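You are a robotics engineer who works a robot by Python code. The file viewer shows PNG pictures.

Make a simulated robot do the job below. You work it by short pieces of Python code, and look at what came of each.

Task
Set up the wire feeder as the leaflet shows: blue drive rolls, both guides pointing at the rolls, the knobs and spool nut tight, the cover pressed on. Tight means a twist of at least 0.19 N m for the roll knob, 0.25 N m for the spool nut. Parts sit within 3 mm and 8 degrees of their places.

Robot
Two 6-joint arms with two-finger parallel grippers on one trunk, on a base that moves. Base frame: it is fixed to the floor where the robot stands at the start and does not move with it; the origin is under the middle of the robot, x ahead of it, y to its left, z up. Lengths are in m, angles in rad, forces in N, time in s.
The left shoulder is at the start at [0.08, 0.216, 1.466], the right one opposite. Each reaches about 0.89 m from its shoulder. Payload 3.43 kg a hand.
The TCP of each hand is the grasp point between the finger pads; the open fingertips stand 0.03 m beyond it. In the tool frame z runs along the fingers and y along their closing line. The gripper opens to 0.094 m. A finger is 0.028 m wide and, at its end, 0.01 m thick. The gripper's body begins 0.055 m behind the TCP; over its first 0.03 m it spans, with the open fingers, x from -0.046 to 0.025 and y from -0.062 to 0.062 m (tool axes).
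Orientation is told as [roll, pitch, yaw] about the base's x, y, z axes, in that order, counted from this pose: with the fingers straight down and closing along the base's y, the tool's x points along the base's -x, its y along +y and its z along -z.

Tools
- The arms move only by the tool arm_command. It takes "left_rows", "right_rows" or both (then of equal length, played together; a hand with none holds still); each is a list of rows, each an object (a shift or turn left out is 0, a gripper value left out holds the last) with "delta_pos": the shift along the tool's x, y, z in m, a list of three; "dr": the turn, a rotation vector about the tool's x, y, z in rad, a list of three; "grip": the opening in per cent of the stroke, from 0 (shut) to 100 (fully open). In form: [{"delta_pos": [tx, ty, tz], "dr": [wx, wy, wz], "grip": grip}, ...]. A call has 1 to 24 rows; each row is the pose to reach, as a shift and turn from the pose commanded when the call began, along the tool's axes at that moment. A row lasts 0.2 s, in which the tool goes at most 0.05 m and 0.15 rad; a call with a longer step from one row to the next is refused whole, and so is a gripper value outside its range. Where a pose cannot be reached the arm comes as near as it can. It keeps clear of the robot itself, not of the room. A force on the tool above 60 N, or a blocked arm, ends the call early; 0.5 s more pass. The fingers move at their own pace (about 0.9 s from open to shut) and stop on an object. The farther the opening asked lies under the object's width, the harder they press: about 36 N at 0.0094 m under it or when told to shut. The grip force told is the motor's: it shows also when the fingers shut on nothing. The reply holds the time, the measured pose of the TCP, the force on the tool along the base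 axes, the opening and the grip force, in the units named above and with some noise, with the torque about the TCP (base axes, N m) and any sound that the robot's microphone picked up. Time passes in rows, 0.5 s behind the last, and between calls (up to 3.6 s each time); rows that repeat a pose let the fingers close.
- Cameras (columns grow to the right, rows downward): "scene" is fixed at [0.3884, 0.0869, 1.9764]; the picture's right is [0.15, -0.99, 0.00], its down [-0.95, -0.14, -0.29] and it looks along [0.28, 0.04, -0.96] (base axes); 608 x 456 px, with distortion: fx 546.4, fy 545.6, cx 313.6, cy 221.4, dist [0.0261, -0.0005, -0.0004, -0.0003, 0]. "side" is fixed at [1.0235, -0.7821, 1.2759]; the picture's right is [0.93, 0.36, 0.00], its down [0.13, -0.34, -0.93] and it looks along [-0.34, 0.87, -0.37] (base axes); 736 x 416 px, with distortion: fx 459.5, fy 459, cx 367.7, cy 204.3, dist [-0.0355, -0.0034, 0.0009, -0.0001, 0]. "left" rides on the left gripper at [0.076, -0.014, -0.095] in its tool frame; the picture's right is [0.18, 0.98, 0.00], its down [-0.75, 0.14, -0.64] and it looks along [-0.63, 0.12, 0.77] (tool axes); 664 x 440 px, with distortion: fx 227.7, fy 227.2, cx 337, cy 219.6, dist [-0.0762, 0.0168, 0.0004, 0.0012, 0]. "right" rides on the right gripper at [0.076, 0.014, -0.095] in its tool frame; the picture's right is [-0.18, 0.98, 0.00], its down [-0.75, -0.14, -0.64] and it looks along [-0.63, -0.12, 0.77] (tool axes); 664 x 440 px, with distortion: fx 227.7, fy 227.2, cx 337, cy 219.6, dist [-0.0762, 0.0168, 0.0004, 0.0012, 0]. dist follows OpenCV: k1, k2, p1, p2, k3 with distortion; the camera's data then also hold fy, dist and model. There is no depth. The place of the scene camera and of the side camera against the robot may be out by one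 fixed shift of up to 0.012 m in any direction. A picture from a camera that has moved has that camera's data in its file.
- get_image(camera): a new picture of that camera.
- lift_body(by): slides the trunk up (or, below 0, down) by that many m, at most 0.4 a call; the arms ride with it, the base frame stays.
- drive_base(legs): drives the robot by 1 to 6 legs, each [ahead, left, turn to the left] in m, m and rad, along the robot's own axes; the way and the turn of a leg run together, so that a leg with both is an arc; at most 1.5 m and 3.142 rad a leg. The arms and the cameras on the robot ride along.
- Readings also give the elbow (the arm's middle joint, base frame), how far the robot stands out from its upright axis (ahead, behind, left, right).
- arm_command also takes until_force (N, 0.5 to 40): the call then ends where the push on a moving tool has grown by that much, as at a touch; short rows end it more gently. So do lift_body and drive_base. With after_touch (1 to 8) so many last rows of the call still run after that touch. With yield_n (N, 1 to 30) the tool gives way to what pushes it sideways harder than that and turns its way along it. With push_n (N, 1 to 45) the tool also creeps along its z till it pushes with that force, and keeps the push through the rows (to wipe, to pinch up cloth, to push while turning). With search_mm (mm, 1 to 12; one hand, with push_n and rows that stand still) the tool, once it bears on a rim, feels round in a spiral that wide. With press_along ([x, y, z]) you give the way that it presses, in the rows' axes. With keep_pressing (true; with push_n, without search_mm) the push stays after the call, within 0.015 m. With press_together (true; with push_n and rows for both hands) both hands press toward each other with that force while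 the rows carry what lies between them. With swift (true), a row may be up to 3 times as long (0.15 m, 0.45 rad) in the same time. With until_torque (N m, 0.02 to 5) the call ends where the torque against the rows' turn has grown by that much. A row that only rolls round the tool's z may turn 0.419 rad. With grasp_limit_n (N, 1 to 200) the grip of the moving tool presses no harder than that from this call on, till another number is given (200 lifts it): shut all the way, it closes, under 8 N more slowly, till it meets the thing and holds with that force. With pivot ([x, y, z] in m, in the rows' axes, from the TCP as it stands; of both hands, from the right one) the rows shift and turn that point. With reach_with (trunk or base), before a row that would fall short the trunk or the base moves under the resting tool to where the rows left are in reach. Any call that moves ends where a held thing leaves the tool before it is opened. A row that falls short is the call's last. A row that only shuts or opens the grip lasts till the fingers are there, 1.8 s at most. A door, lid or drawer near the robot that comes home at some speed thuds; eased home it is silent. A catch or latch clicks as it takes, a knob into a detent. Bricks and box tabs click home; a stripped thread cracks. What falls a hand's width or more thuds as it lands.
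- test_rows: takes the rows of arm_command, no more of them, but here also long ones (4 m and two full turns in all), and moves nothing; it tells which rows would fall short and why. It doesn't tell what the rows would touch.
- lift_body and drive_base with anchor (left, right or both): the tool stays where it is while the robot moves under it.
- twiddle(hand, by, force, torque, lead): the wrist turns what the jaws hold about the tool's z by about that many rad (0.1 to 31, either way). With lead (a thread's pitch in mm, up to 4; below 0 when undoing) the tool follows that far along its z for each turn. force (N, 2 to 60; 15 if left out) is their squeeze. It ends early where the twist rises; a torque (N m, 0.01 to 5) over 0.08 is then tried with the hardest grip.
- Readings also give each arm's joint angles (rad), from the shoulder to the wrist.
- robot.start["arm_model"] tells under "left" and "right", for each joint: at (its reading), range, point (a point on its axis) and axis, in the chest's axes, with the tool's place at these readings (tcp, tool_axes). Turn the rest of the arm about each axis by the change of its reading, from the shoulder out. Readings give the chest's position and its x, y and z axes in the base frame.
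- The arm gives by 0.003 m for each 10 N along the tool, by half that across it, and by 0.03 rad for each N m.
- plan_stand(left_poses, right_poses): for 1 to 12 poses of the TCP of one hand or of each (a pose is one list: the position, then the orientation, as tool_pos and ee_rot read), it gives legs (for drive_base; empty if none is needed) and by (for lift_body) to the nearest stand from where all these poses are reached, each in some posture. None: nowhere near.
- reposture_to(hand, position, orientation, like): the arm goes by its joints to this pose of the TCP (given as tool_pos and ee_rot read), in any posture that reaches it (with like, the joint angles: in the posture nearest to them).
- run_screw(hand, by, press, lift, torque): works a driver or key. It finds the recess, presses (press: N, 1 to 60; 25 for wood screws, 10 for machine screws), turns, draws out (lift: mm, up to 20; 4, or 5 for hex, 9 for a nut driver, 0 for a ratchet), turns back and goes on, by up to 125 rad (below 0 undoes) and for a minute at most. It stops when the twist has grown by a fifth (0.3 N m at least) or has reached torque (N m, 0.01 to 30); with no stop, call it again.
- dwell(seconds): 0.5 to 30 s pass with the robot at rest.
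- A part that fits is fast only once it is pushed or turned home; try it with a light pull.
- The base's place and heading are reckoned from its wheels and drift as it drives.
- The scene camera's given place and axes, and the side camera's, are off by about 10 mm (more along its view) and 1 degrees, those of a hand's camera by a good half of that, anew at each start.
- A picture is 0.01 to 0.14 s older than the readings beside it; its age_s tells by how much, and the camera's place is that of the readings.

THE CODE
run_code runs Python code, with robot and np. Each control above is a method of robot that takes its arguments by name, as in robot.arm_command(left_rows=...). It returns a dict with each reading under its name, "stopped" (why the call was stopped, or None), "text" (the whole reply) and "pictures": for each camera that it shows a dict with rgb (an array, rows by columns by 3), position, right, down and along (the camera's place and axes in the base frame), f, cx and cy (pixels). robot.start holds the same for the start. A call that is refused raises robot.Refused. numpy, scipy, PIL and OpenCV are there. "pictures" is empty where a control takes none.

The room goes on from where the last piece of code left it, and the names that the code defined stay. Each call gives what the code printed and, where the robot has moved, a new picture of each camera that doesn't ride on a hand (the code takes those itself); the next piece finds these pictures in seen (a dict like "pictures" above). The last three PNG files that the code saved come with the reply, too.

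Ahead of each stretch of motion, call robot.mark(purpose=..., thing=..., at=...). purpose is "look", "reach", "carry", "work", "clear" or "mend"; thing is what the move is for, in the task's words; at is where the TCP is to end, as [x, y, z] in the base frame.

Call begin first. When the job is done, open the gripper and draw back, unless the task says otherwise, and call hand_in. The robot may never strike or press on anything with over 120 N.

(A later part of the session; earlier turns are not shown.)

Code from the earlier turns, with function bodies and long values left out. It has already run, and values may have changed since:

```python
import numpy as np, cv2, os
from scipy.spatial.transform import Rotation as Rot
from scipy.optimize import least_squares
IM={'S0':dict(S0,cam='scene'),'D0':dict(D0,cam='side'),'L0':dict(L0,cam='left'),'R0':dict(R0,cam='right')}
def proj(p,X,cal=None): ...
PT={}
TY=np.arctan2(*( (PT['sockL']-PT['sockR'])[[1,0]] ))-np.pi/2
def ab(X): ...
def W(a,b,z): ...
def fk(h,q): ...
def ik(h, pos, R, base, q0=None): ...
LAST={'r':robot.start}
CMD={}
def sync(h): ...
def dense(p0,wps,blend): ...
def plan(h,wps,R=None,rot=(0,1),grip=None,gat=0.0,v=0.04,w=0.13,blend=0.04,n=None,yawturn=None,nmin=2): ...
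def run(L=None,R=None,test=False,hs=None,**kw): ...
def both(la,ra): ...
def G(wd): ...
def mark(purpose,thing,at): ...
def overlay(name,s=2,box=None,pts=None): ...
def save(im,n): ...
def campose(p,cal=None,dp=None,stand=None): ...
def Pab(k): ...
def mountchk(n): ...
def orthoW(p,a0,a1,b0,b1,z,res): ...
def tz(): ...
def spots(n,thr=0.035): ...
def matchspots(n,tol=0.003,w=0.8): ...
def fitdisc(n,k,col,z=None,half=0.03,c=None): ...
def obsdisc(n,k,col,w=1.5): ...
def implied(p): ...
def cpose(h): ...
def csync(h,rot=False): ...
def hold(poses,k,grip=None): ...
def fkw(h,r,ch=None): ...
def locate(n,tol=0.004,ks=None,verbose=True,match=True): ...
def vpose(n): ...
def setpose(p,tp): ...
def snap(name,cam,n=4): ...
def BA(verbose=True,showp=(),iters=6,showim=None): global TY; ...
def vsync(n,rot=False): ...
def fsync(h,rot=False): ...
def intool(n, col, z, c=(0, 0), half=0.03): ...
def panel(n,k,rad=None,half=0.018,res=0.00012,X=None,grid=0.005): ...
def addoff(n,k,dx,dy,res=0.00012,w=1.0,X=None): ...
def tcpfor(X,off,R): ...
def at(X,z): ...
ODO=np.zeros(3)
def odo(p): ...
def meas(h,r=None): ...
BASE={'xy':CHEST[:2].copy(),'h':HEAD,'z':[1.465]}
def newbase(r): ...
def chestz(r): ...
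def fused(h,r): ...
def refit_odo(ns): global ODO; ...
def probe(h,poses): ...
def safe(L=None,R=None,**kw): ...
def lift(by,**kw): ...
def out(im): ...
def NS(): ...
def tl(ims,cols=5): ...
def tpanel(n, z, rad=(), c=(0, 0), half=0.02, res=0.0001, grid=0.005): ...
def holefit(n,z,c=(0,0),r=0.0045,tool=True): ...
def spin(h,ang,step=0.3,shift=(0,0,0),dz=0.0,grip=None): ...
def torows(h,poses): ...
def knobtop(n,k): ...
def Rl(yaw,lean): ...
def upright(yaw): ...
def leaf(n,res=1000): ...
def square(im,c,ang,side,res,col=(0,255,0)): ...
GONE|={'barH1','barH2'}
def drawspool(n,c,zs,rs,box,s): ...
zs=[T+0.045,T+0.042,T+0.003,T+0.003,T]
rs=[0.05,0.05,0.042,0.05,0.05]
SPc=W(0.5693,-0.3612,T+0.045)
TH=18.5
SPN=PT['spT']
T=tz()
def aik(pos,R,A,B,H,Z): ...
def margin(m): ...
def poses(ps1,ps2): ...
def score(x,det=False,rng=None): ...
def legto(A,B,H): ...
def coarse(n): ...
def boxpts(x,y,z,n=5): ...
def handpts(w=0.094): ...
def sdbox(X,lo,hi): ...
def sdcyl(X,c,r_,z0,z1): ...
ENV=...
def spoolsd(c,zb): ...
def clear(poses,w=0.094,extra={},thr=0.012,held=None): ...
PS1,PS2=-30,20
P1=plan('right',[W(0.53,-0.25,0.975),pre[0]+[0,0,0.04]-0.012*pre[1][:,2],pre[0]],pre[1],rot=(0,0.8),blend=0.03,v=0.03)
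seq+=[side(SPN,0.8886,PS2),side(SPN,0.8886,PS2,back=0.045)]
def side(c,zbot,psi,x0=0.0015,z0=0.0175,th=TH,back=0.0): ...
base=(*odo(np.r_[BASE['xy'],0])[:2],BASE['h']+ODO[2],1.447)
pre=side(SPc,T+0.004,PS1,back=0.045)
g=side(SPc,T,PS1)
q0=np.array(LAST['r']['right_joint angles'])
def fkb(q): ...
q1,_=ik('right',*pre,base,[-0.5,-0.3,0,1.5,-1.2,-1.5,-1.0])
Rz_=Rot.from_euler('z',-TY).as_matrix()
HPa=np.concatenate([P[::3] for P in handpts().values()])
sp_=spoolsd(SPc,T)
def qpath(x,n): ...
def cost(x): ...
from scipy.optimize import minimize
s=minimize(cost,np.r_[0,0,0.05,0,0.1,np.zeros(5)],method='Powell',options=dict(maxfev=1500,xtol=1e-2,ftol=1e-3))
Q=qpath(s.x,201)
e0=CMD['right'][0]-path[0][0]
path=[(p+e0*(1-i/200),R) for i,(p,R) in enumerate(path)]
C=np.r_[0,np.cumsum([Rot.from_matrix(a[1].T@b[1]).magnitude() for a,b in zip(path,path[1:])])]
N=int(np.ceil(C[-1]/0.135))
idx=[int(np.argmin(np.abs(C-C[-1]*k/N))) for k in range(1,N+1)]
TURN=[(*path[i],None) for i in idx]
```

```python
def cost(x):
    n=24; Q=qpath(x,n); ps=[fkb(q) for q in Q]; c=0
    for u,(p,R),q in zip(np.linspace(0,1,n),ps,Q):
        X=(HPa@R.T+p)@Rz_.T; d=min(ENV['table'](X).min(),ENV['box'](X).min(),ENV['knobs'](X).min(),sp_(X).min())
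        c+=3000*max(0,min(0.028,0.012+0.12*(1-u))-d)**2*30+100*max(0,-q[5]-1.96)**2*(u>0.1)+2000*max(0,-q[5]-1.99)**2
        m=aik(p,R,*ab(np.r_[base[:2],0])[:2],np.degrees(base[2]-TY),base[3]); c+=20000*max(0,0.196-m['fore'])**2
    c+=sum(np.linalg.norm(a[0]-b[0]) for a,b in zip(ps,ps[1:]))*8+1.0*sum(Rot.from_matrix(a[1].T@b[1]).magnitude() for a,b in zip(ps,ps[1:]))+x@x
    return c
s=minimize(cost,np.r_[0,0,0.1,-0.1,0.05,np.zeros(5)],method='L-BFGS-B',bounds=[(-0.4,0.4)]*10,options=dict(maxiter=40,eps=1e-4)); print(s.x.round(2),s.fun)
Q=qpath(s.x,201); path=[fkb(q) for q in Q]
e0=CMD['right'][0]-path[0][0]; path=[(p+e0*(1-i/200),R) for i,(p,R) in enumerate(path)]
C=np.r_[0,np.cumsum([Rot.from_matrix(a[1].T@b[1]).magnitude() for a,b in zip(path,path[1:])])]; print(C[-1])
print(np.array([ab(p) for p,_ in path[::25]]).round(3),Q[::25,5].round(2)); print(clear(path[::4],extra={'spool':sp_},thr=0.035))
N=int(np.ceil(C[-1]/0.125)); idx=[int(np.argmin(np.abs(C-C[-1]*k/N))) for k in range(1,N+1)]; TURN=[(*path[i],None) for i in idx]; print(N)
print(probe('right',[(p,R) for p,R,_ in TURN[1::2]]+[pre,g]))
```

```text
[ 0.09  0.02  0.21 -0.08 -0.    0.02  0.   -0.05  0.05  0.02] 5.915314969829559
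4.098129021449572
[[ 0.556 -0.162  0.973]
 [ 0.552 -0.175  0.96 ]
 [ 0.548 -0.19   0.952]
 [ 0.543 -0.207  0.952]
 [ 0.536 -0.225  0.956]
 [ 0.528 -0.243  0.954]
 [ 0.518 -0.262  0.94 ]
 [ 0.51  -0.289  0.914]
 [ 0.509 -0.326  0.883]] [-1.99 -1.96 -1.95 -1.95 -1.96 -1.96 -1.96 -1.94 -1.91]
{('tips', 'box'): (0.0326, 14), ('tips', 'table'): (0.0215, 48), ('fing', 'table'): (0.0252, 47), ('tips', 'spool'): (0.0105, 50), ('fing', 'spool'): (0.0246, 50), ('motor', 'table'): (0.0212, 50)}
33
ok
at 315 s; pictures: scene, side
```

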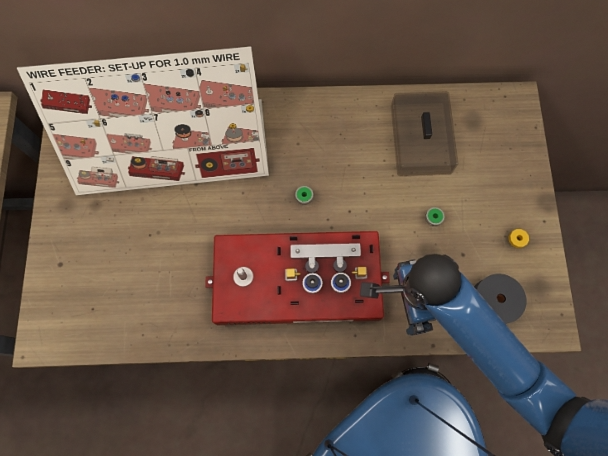

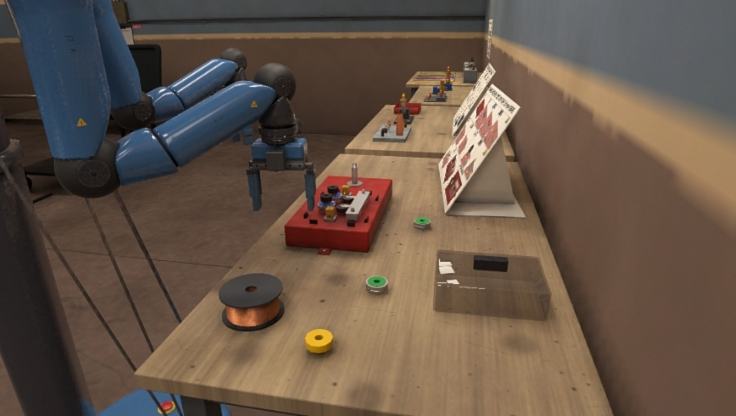

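```python
mark('reach','spool',g[0])
r=safe(None,TURN[:20])
if np.linalg.norm(meas('right')[0]-CMD['right'][0])<0.008:
    snap('R47','right'); locate('R47'); vsync('R47',True)
    last=TURN[20:]; mid=((last[-1][0]*0.75+last[-2][0]*0.25),(Rot.from_matrix(np.array([last[-1][1],last[-2][1]])).mean([0.75,0.25])).as_matrix(),None)
    r=safe(None,last[:-1]+[mid,last[-1]])
    snap('R48','right'); locate('R48'); vsync('R48',True)
    out(overlay('R48',pts=NS())); out(drawspool('R48',SPc,zs,rs,(200,100,480,290),5))
```

```text
t 319.1 stopped: None chest z 1.4471
  right ab [ 0.524  -0.2473  0.9508] rpy [-46.4   5.9  53.3] err [-0.8  1.3 -0.4] [-0.2  -0.15  0.33] F [-0.6, -0.2, -0.6] T [-0.01, 0.01, 0.02] w 0.0937 0.0 q [-0.579, -0.349, 0.0, 2.03, -0.794, -1.962, 0.084]
  > right joints allow a turn about the tool's z of: [2.793, -2.967]
R47 matched 7 [ 3.5 -0.1 -0. ]
R47 dp [-1.7  0.3 -1.   0.2  2.2  0.5] rms 0.05
R47 vis [ 0.5233 -0.2479  0.9499] minus cmd [-1.4  0.6 -1.3] mrad [-3.8  0.1  4.3]
t 322.4 stopped: None chest z 1.4471
  right ab [ 0.511  -0.325   0.8841] rpy [-1.000e-01  7.130e+01  1.498e+02] err [2.  1.4 1.3] [ 0.1   0.2  -0.18] F [0.1, 0.1, -0.4] T [0.01, 0.05, 0.01] w 0.0937 0.1 q [-0.906, -0.489, 0.0, 1.655, -1.026, -1.904, -0.979]
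  > right joints allow a turn about the tool's z of: [3.84, -1.92]
R48 matched 11 [ 3.5 -0.5 -0. ]
R48 dp [-2.3  0.3 -1.2 -0.3  0.7 -0.8] rms 0.17
R48 vis [ 0.5088 -0.3252  0.8831] minus cmd [-0.2  1.2  0.3] mrad [ 1.7  4.3 -3.1]
at 322 s; pictures: scene, side, p049.png, p050.png
```

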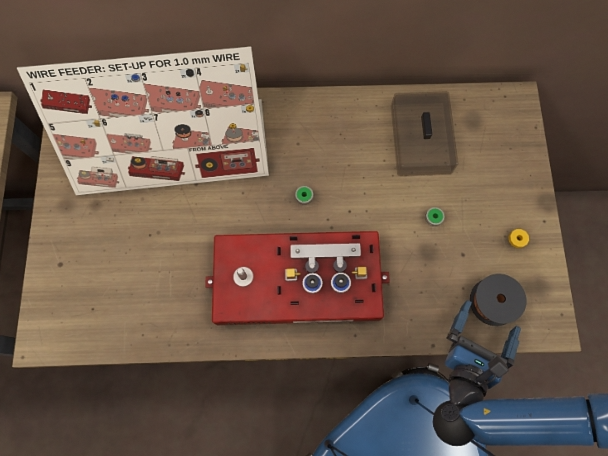

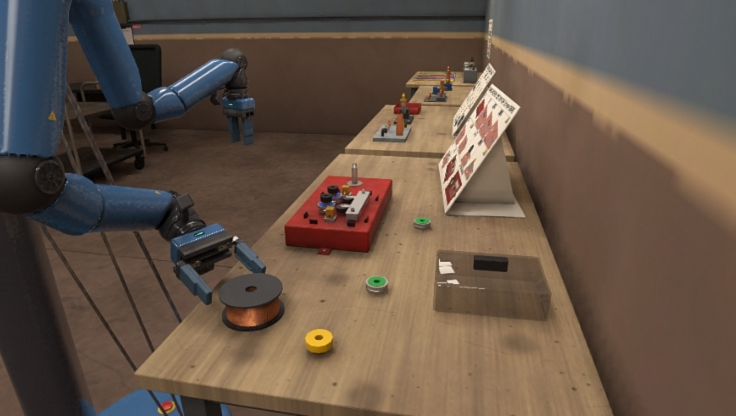

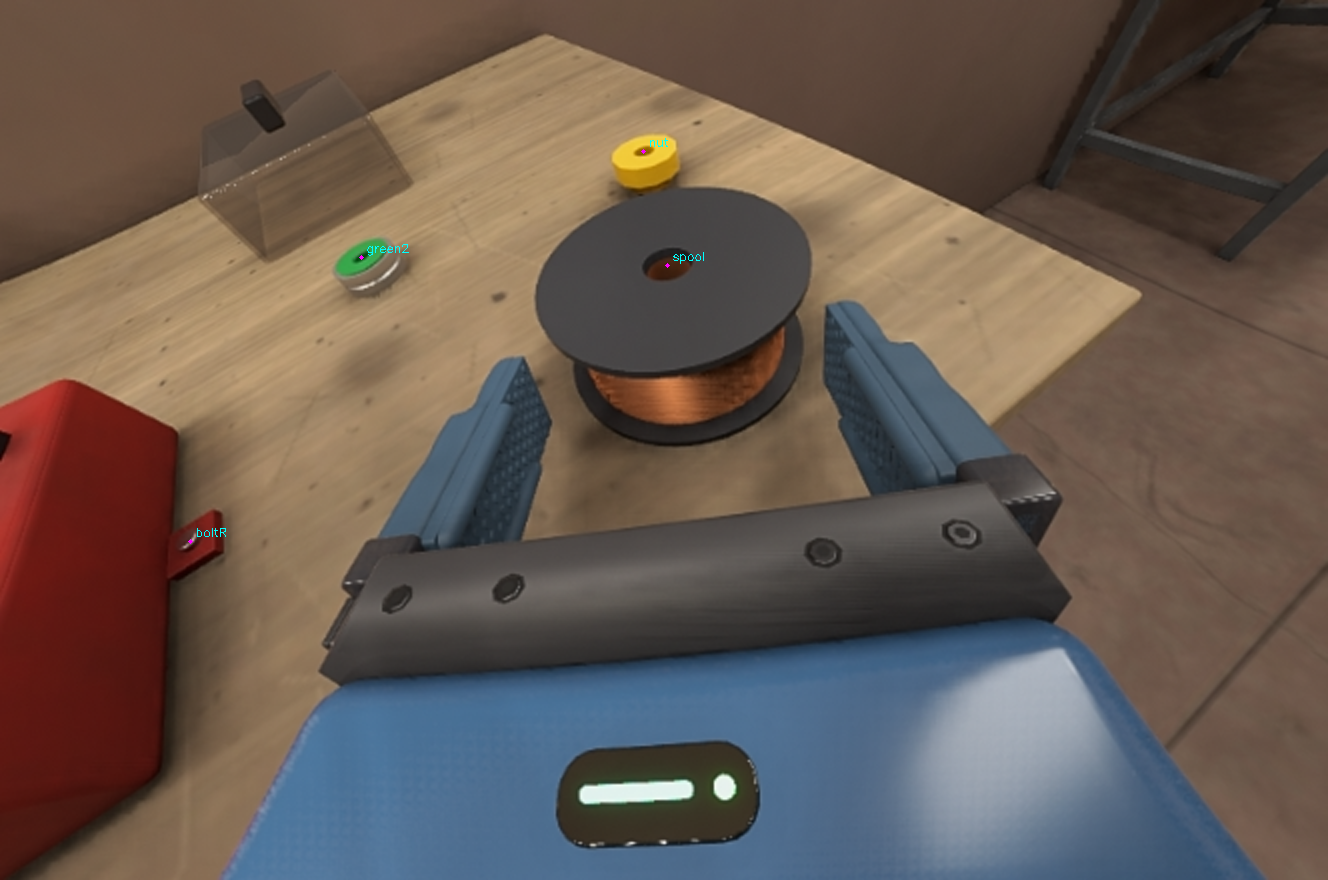

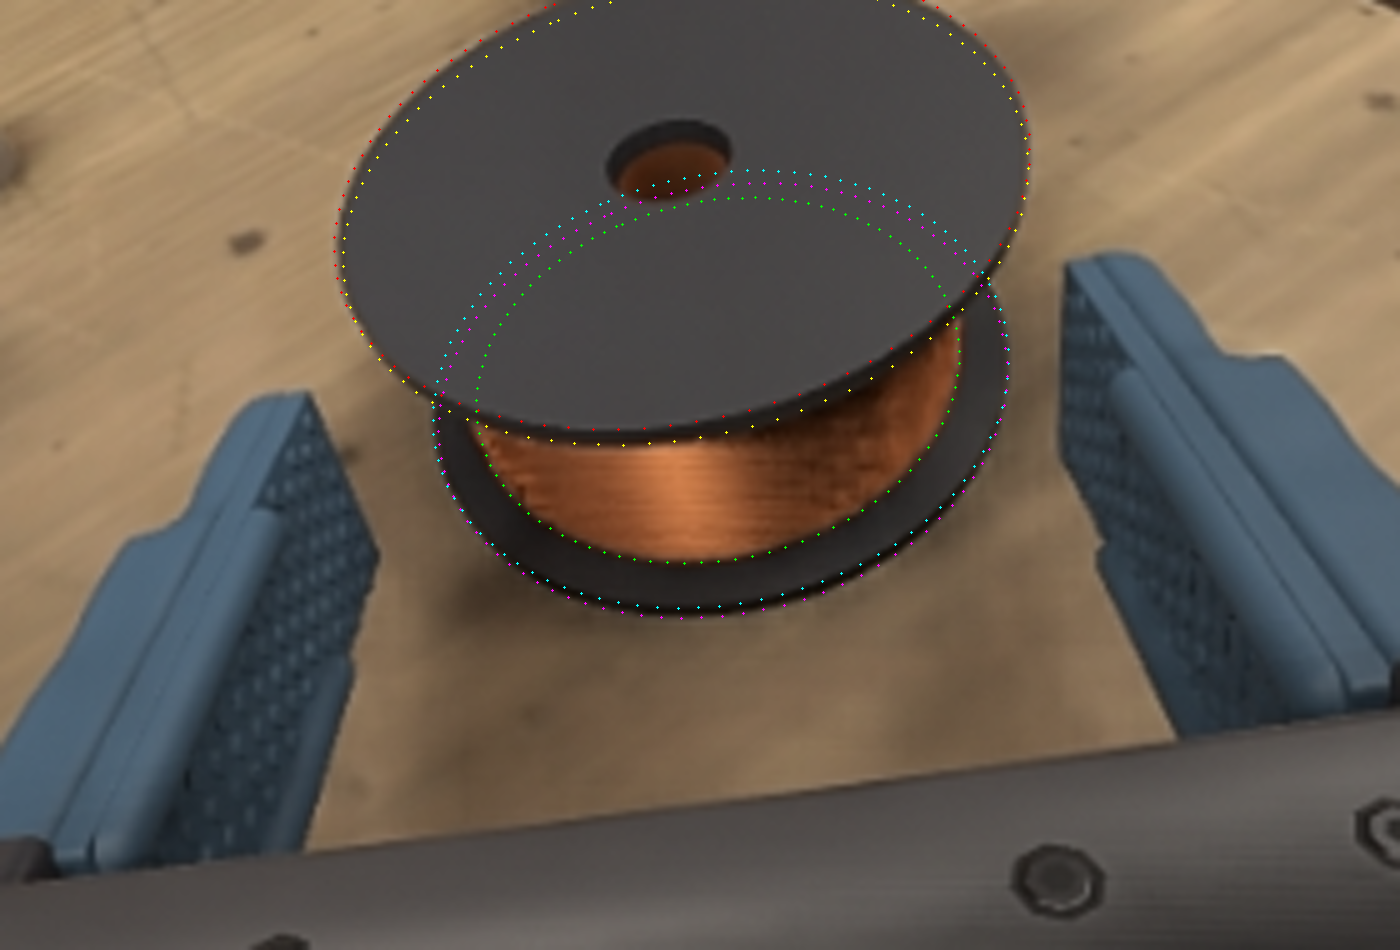

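```python
def edgefit(n,c0,tilt=False,iters=4,rng=3.0,use=('topfar','topnear','hole','bot','wind'),rv0=(0,0)):
    p=IM[n]; img=p['rgb'].astype(np.float32); t,_=campose(p); x=np.r_[c0,rv0]
    def curves(x,ang):
        Rs=Rot.from_rotvec([x[3],x[4],0]).as_matrix(); out_=[]
        for nm,(z,r_,a) in ang.items(): out_.append(x[:3]+np.c_[r_*np.cos(a),r_*np.sin(a),np.full(len(a),z)]@Rs.T)
        return np.concatenate(out_)
    a0=np.arctan2(t[1]-c0[1],t[0]-c0[0])
    ang={'topfar':(0.045,0.05,a0+np.radians(np.linspace(80,280,60))),'topnear':(0.042,0.05,a0+np.radians(np.linspace(-45,45,24))),'hole':(0.045,0.009,a0+np.radians(np.linspace(0,350,24))),
         'bot':(0.0,0.05,a0+np.radians(np.linspace(-50,50,24))),'wind':(0.003,0.042,a0+np.radians(np.linspace(-45,45,20)))}
    ang={k:v for k,v in ang.items() if k in use}; ang2={k:(z,r_,a+0.01) for k,(z,r_,a) in ang.items()}
    for it in range(iters):
        uv=proj(p,curves(x,ang)); tg=proj(p,curves(x,ang2))-uv; nr=np.c_[tg[:,1],-tg[:,0]]; nr/=np.linalg.norm(nr,axis=1)[:,None]
        R_=rng if it<2 else 1.5; s=np.arange(-R_,R_+.01,0.1); S_=(uv[:,None]+s[None,:,None]*nr[:,None]).astype(np.float32)
        smp=lambda o: cv2.remap(img,(S_[...,0]+o*nr[:,:1]).astype(np.float32),(S_[...,1]+o*nr[:,1:]).astype(np.float32),cv2.INTER_CUBIC)
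        A_,B_=smp(0.6),smp(-0.6); gm=np.linalg.norm(A_-B_,axis=2); j=gm.argmax(1); ok=(gm.max(1)>6)&(j>0)&(j<len(s)-1); tgt=uv+s[j][:,None]*nr
        f=lambda y: np.r_[((proj(p,curves(np.r_[y[:3],y[3:] if tilt else x[3:]],ang))-tgt)*nr).sum(1)[ok],1e-3*y[3:]]
        sol=least_squares(f,x,loss='cauchy',f_scale=0.3,x_scale=[1e-3]*3+[0.02]*2); x=sol.x if tilt else np.r_[sol.x[:3],x[3:]]
    print(n,'spool bottom centre',ab(x[:3]).round(4),'tilt deg',np.degrees(x[3:]).round(2),'n',ok.sum(),'med',np.median(np.abs(sol.fun[:-2])).round(2)); return x
xs=edgefit('R48',at(SPc,T)); xs2=edgefit('R48',at(SPc,T),True)
print(ab(at(SPc,T)))
```

```text
R48 spool bottom centre [ 0.5698 -0.3615  0.8368] tilt deg [0. 0.] n 145 med 0.13
R48 spool bottom centre [ 0.5701 -0.3617  0.8367] tilt deg [-0.02 -0.45] n 149 med 0.19
[ 0.5693     -0.3612      0.83753325]
at 322 s; pictures: none, as the robot has not moved
```

```python
c=xs[:3]; zb0=xs[2]
g=side(c,zb0,PS1,z0=0.0178); w1=side(c,zb0,PS1,z0=0.0178,back=0.03)
mark('reach','spool',g[0])
r=safe(None,plan('right',[w1[0],g[0]],g[1],rot=(0,0.4),v=0.005,blend=0.005),until_force=4)
snap('R49','right'); locate('R49'); pv,Rv=vpose('R49')
xs=edgefit('R49',c,use=('topfar','topnear','hole','wind'))
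def rel(pv,Rv,xs):
    tip=pv+0.03*Rv[:,2]; u=Rv[:,2].copy(); u[2]=0; u/=np.linalg.norm(u); d=tip-xs[:3]
    print('x0 %.4f lateral %.4f z0 %.4f tilt %.2f roll %.2f'%(d@u,d@np.cross([0,0,1],u),d[2],np.degrees(np.arcsin(-Rv[2,2])),np.degrees(np.arcsin(Rv[2,1]))))
rel(pv,Rv,xs); print(ab(pv),ab(IM['R49']['tool'][0]))
out(drawspool('R49',xs,[z-T+xs[2] for z in zs],rs,(200,80,480,290),5)); snap('D49','side'); out(overlay('D49',9,(160,215,300,340),{}))
```

```text
t 325.1 stopped: None chest z 1.4471
  right ab [ 0.5483 -0.3465  0.8656] rpy [ -0.6  71.8 149.2] err [1.9 1.5 1.4] [ 0.06 -0.34 -0.26] F [0.0, -0.2, 3.3] T [-0.16, -0.02, 0.02] w 0.0937 0.1 q [-0.6, -0.501, 0.0, 1.587, -1.176, -1.627, -1.031]
  > right joints allow a turn about the tool's z of: [4.014, -1.92]
R49 matched 19 [ 3.3  0.4 -0. ]
R49 dp [-2.5  0.2 -0.8 -2.3 -0.2 -1.2] rms 0.12
R49 spool bottom centre [ 0.5697 -0.3614  0.8369] tilt deg [0. 0.] n 117 med 0.17
x0 0.0014 lateral -0.0003 z0 0.0189 tilt 18.20 roll -0.12
[ 0.54614285 -0.34803072  0.86524056] [ 0.54865577 -0.34830113  0.86596618]
at 325 s; pictures: scene, side, p051.png, p052.png
```

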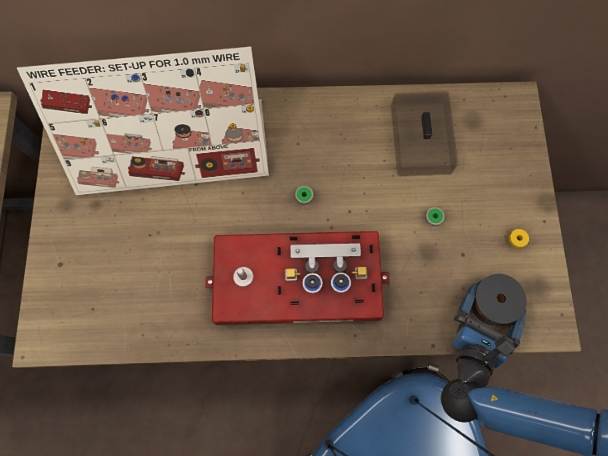

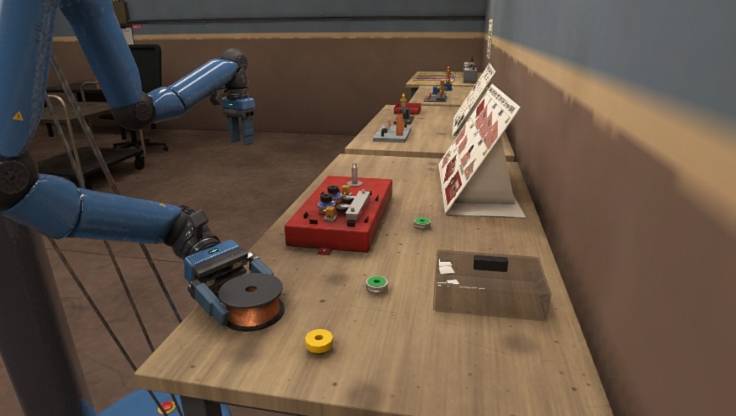

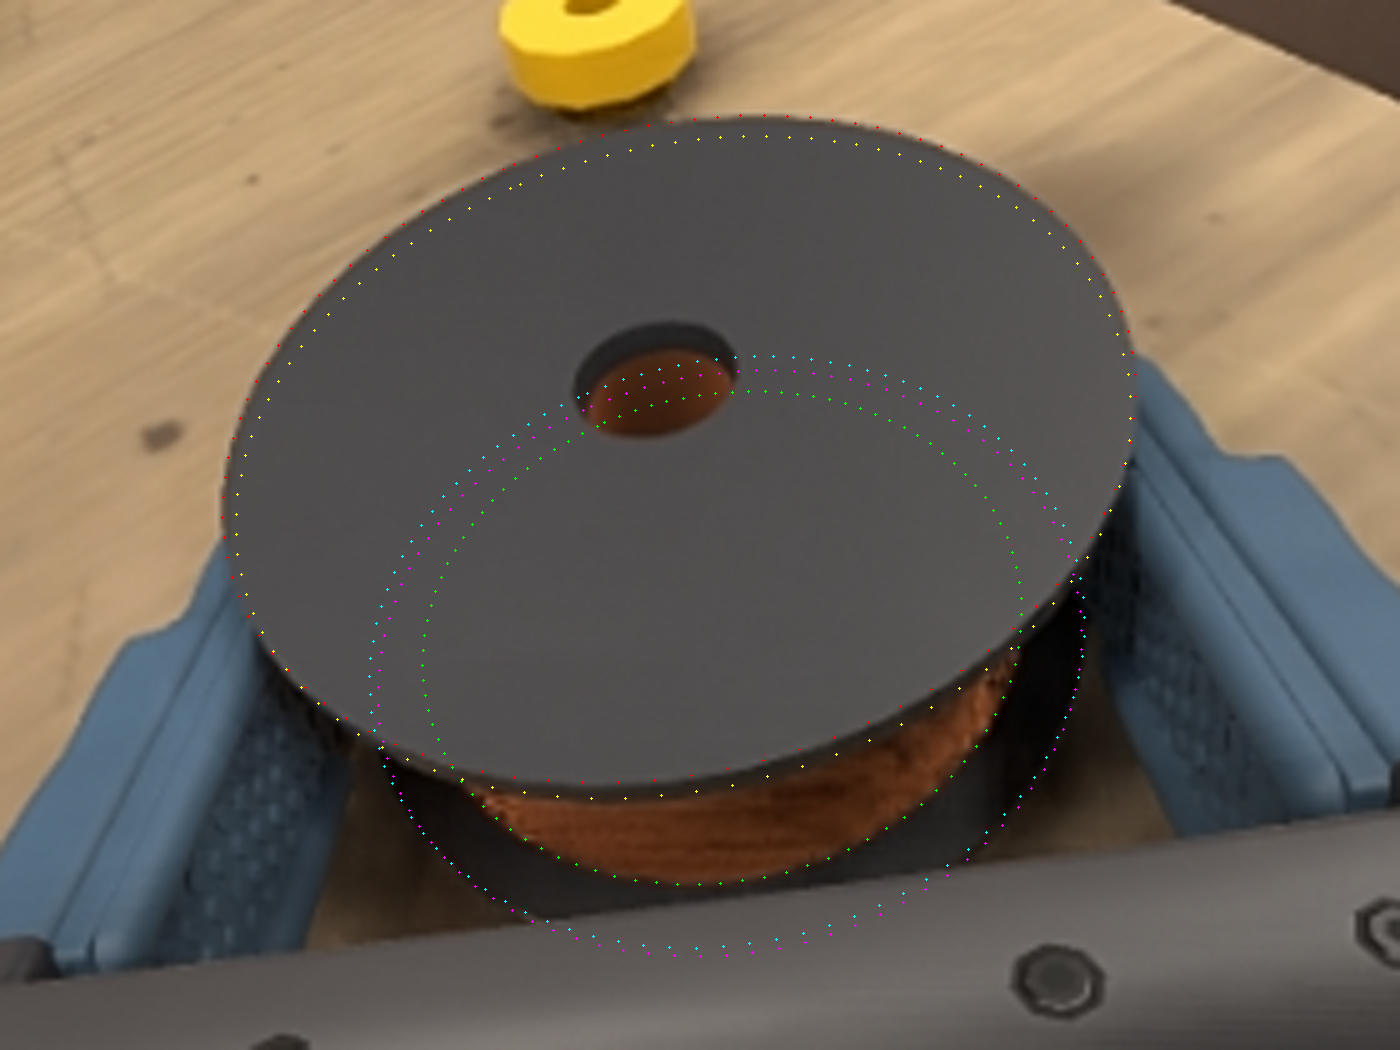

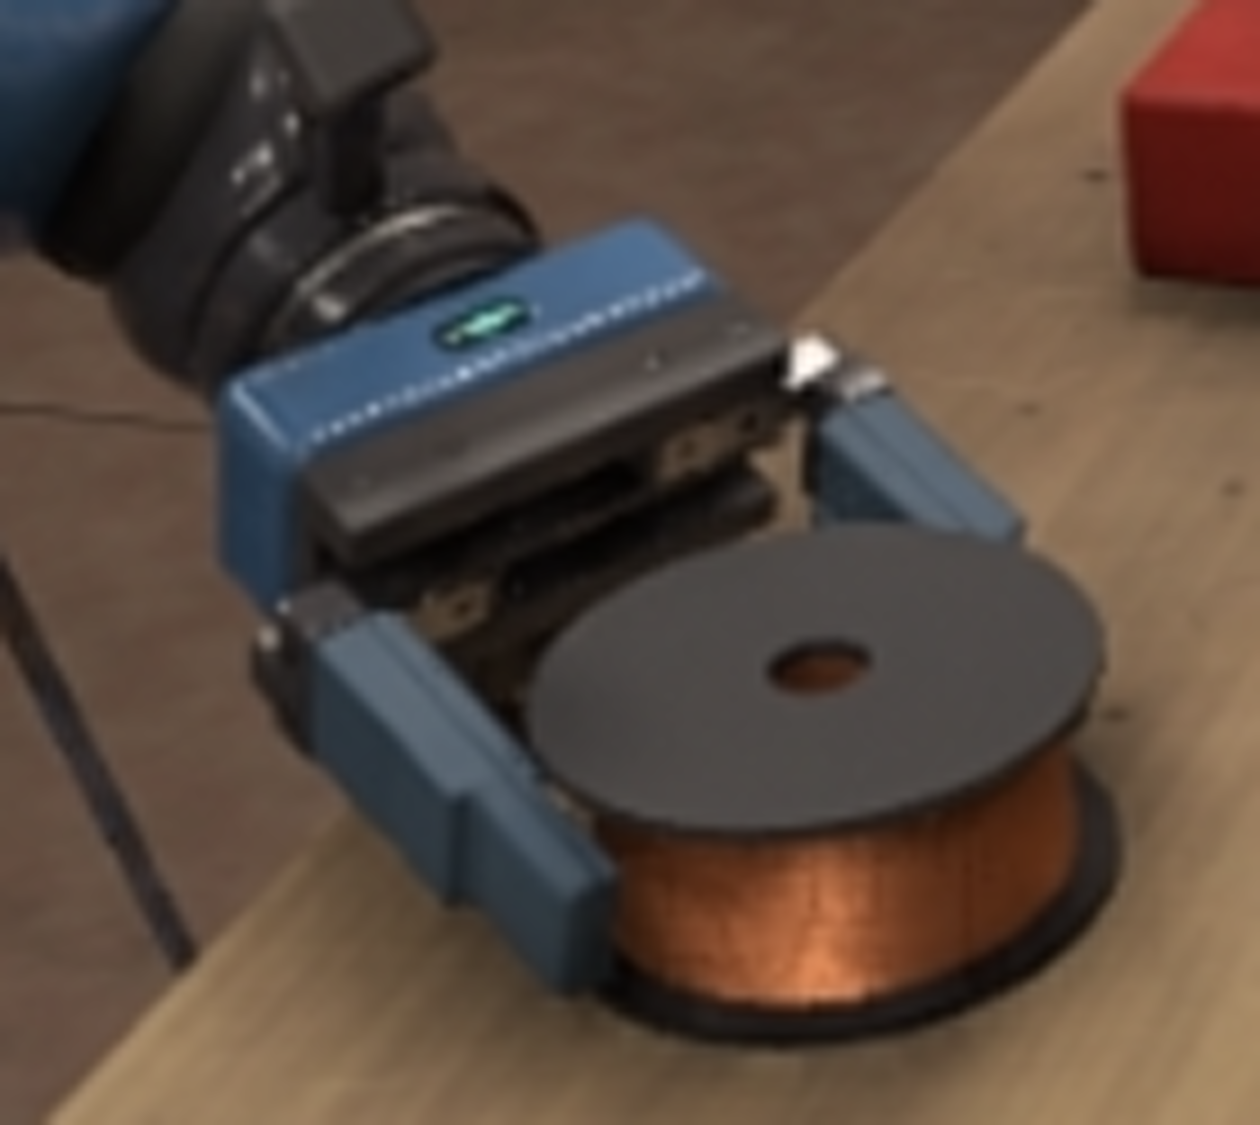

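```python
p,R=CMD['right']
mark('reach','spool',p+[0,0,0.001])
r=run(None,[(p+[0,0,0.0011],R,None),(p+[0,0,0.0011],R,0)],grasp_limit_n=15)
snap('R50','right'); locate('R50'); pv,Rv=vpose('R50')
xs=edgefit('R50',xs[:3],True,use=('topfar','topnear','hole','wind'),rng=5); rel(pv,Rv,xs)
snap('D50','side'); tl([overlay('D50',6,(160,215,300,340),{}),overlay('R50',3,(200,80,480,290),{})])
```

```text
t 326.4 stopped: None chest z 1.447
  right ab [ 0.5481 -0.3465  0.8654] rpy [1.000e-01 7.200e+01 1.498e+02] err [1.7 1.5 0.1] [-0.18 -0.43 -0.29] F [0.3, -0.4, 1.3] T [-0.01, -0.02, -0.05] w 0.0837 14.0 q [-0.604, -0.499, 0.0, 1.585, -1.176, -1.634, -1.031]
  > right joints allow a turn about the tool's z of: [4.014, -1.92]
R50 matched 10 [ 2.2 -0.9 -0. ]
R50 dp [-2.9 -0.1 -0.1  1.8 -1.9  0.5] rms 0.27
R50 spool bottom centre [ 0.5694 -0.3608  0.8383] tilt deg [0.64 0.74] n 122 med 0.2
x0 0.0014 lateral -0.0005 z0 0.0186 tilt 17.99 roll -0.25
at 326 s; pictures: scene, side, p053.png
```

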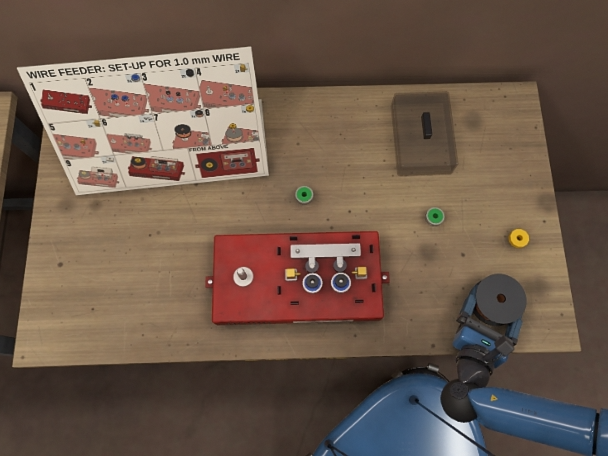

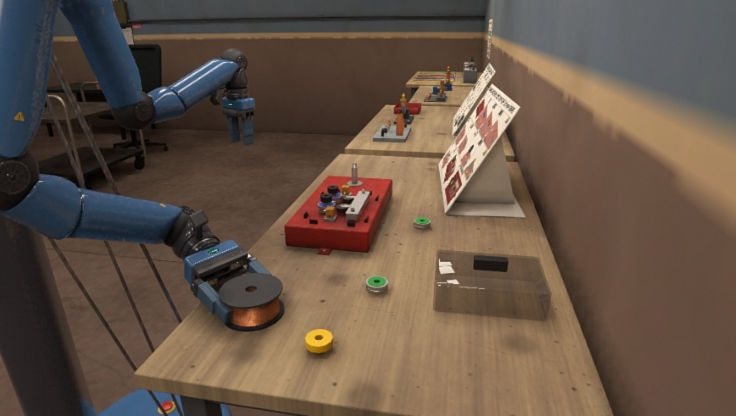

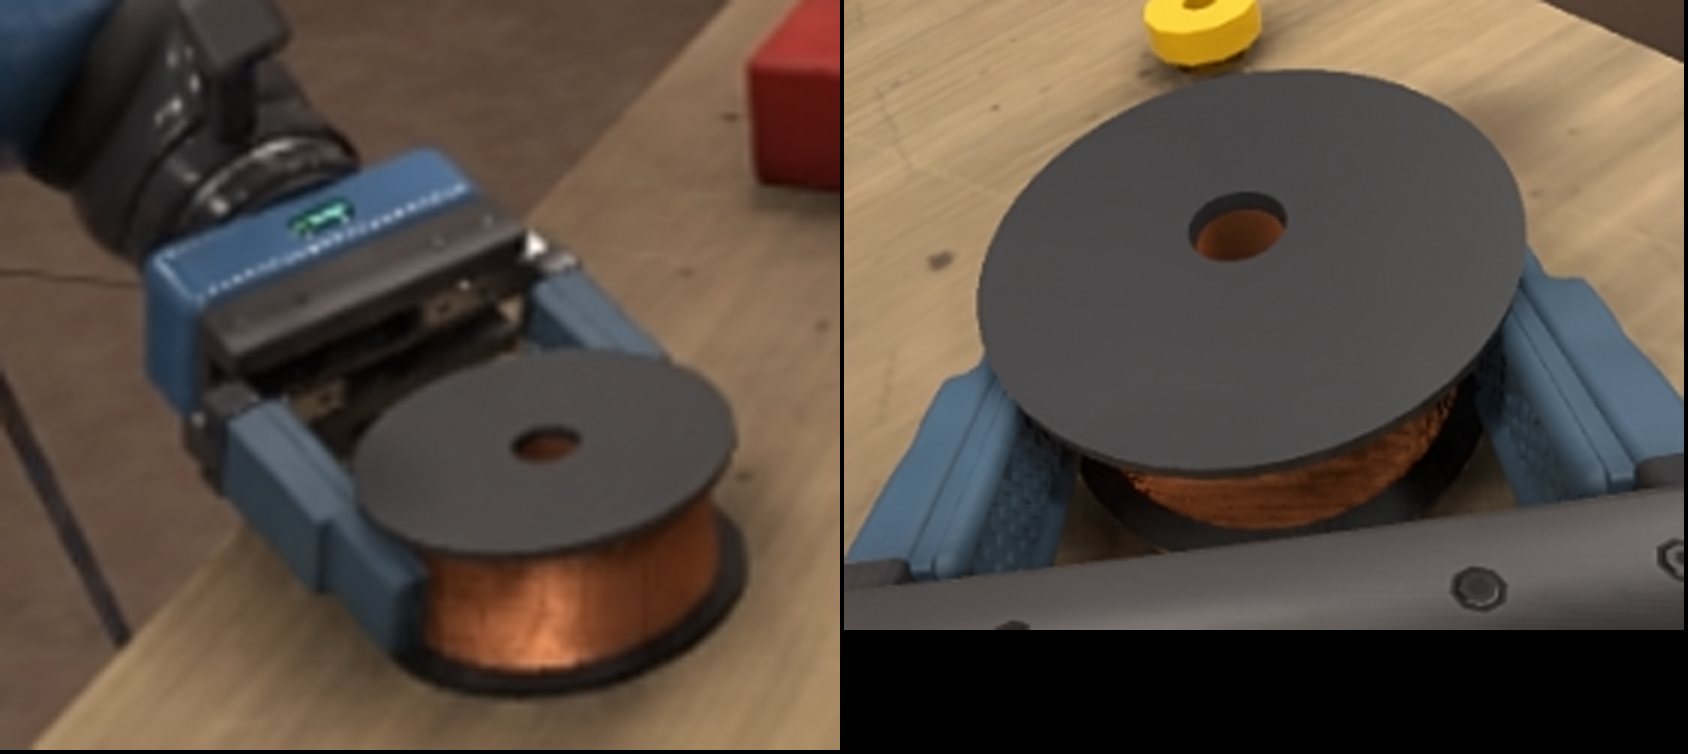

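```python
p,R=CMD['right']
mark('carry','spool',p+[0,0,0.04])
r=safe(None,[(p,R,0)]*3+plan('right',[p+[0,0,0.04]],v=0.012),grasp_limit_n=200)
snap('R51','right'); locate('R51'); pv,Rv=vpose('R51')
xs=edgefit('R51',xs[:3]+[0,0,0.038],True,use=('topfar','topnear','hole','wind'),rng=5,iters=6); rel(pv,Rv,xs)
snap('D51','side'); tl([overlay('D51',6,(160,205,300,330),{}),overlay('R51',3,(200,80,480,290),{})])
```

```text
t 328.5 stopped: None chest z 1.4469
  right ab [ 0.5471 -0.3481  0.9063] rpy [ -0.4  71.3 149.4] err [ 0.6 -0.   1. ] [ 0.2   0.16 -0.2 ] F [-0.2, -0.1, -10.0] T [0.09, 0.2, 0.02] w 0.0836 35.8 q [-0.599, -0.564, 0.0, 1.768, -1.178, -1.669, -1.141]
  > right joints allow a turn about the tool's z of: [4.014, -1.745]
R51 matched 11 [ 2.5  0.1 -0. ]
R51 dp [-1.5  0.1 -1.4 -1.4  0.6 -1. ] rms 0.16
R51 spool bottom centre [ 0.5696 -0.3628  0.8768] tilt deg [0.67 1.41] n 122 med 0.21
x0 0.0015 lateral -0.0004 z0 0.0186 tilt 18.70 roll -0.09
at 329 s; pictures: scene, side, p054.png
```

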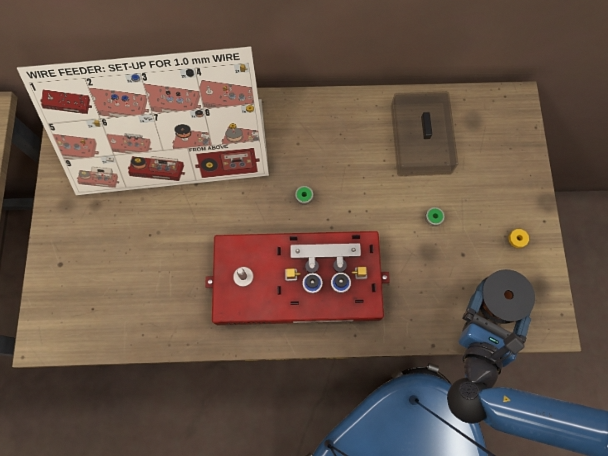

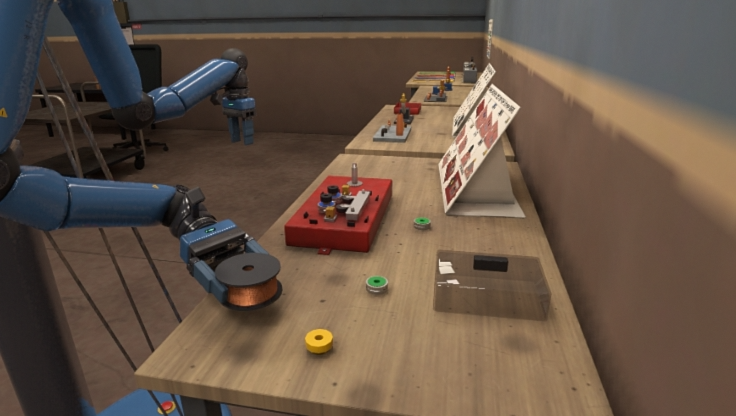

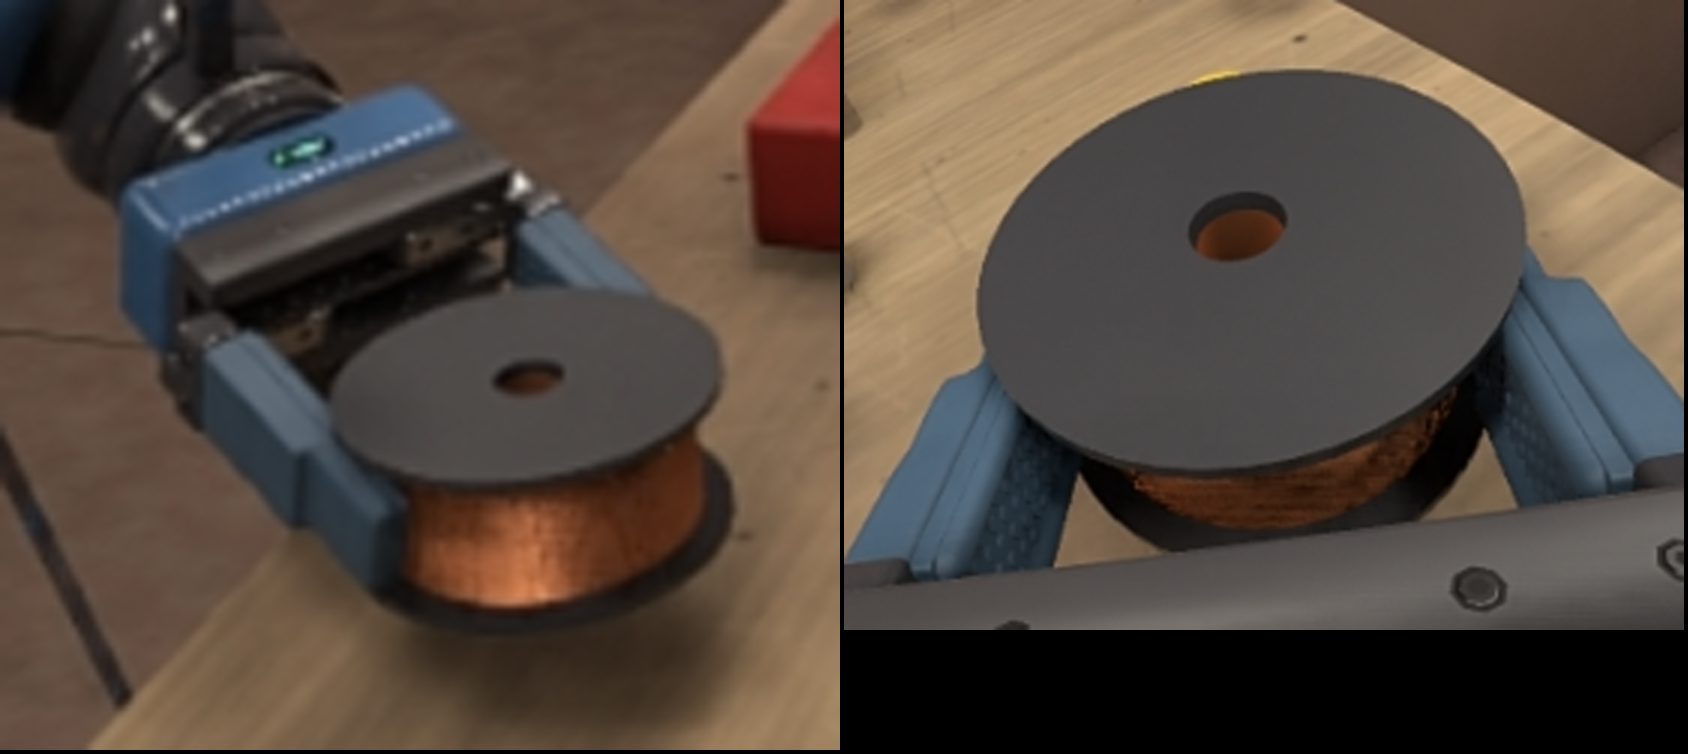

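```python
GONE.add('spool'); vsync('R51',True)
topS=Rv.T@(xs[:3]+Rot.from_rotvec([xs[3],xs[4],0]).apply([0,0,0.045])-pv)
R50v=vpose('R50')[1]; axS=R50v.T@np.array([0,0,1.]); botS=topS-0.045*axS; print(topS,axS,botS)
def levelR(psi):
    R=side(SPN,0.9,psi,th=18.0)[1]; a=R@axS; return Rot.from_rotvec(np.cross(a,[0,0,1])).as_matrix()@R
RSP=levelR(PS2); SPN=at((PT['spT']+PT['spB'])/2,PT['spT'][2]); ph=tcpfor(at(SPN,SPN[2]+0.011),botS,RSP); p0=CMD['right'][0]
Pc=plan('right',[p0+W(0.005,0.03,0.075),ph+W(0,-0.2,0.008),ph+W(0,-0.03,0.004),ph],RSP,rot=(0.1,0.9),v=0.032,blend=0.05)
t_=np.linspace(0,2*np.pi,24); e1=np.cross(axS,[0,1,0]); e1/=np.linalg.norm(e1); held=np.array([botS+rr*(np.cos(a)*e1+np.sin(a)*np.cross(axS,e1)) for a in t_ for rr in(0.05,0.03,0.012)])
print(len(Pc),clear(Pc,0.084,held=held,thr=0.025))
mark('carry','spool',ph)
r=safe(None,Pc)
snap('R52','right'); locate('R52',0.005); pv,Rv=vpose('R52')
xs=edgefit('R52',pv+Rv@botS,True,use=('topfar','topnear','hole','wind'),rng=3,iters=5); rel(pv,Rv,xs); print(ab(pv+Rv@botS),ab(SPN),Rv@axS)
out(overlay('R52',pts=NS())); snap('D52','side'); out(overlay('D52',8,(270,110,420,240),{k:PT[k] for k in('spT','spB')}|{'bot':pv+Rv@botS,'top':pv+Rv@topS}))
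```

```text
R51 vis [ 0.5462 -0.3496  0.905 ] minus cmd [-0.3 -1.5 -0.2] mrad [ 2.7  2.6 -5.7]
[ 0.02486909 -0.00035688  0.02132611] [ 0.95107961 -0.00429327 -0.30891609] [-0.01792949 -0.00016368  0.03522733]
19 {('held', 'spindle'): (0.0107, 18), ('tips', 'spindle'): (0.0216, 16)}
t 333.4 stopped: None chest z 1.4457
  right ab [0.5977 0.1463 0.982 ] rpy [   0.    72.2 -159.6] err [-1.3  3.5  0. ] [-0.12 -0.28  0.43] F [-0.4, 0.0, -9.5] T [-0.1, 0.15, 0.01] w 0.0836 35.7 q [-0.733, 0.279, 0.0, 1.21, -1.264, -1.065, -1.648]
  > right joints allow a turn about the tool's z of: [4.538, -1.222]
R52 matched 45 [ 3.2  0.8 -0. ]
R52 dp [-0.8 -2.8 -1.5  0.3 -0.1  1.1] rms 0.79
R52 spool bottom centre [0.6212 0.1513 0.9536] tilt deg [-0.36  0.69] n 119 med 0.21
x0 0.0014 lateral -0.0003 z0 0.0185 tilt 17.65 roll -0.05
[0.62211327 0.15151874 0.95344084] [0.62518366 0.15268579 0.94306548] [-6.83226391e-03  2.25036542e-06  9.99976660e-01]
at 333 s; pictures: scene, side, p055.png, p056.png
```

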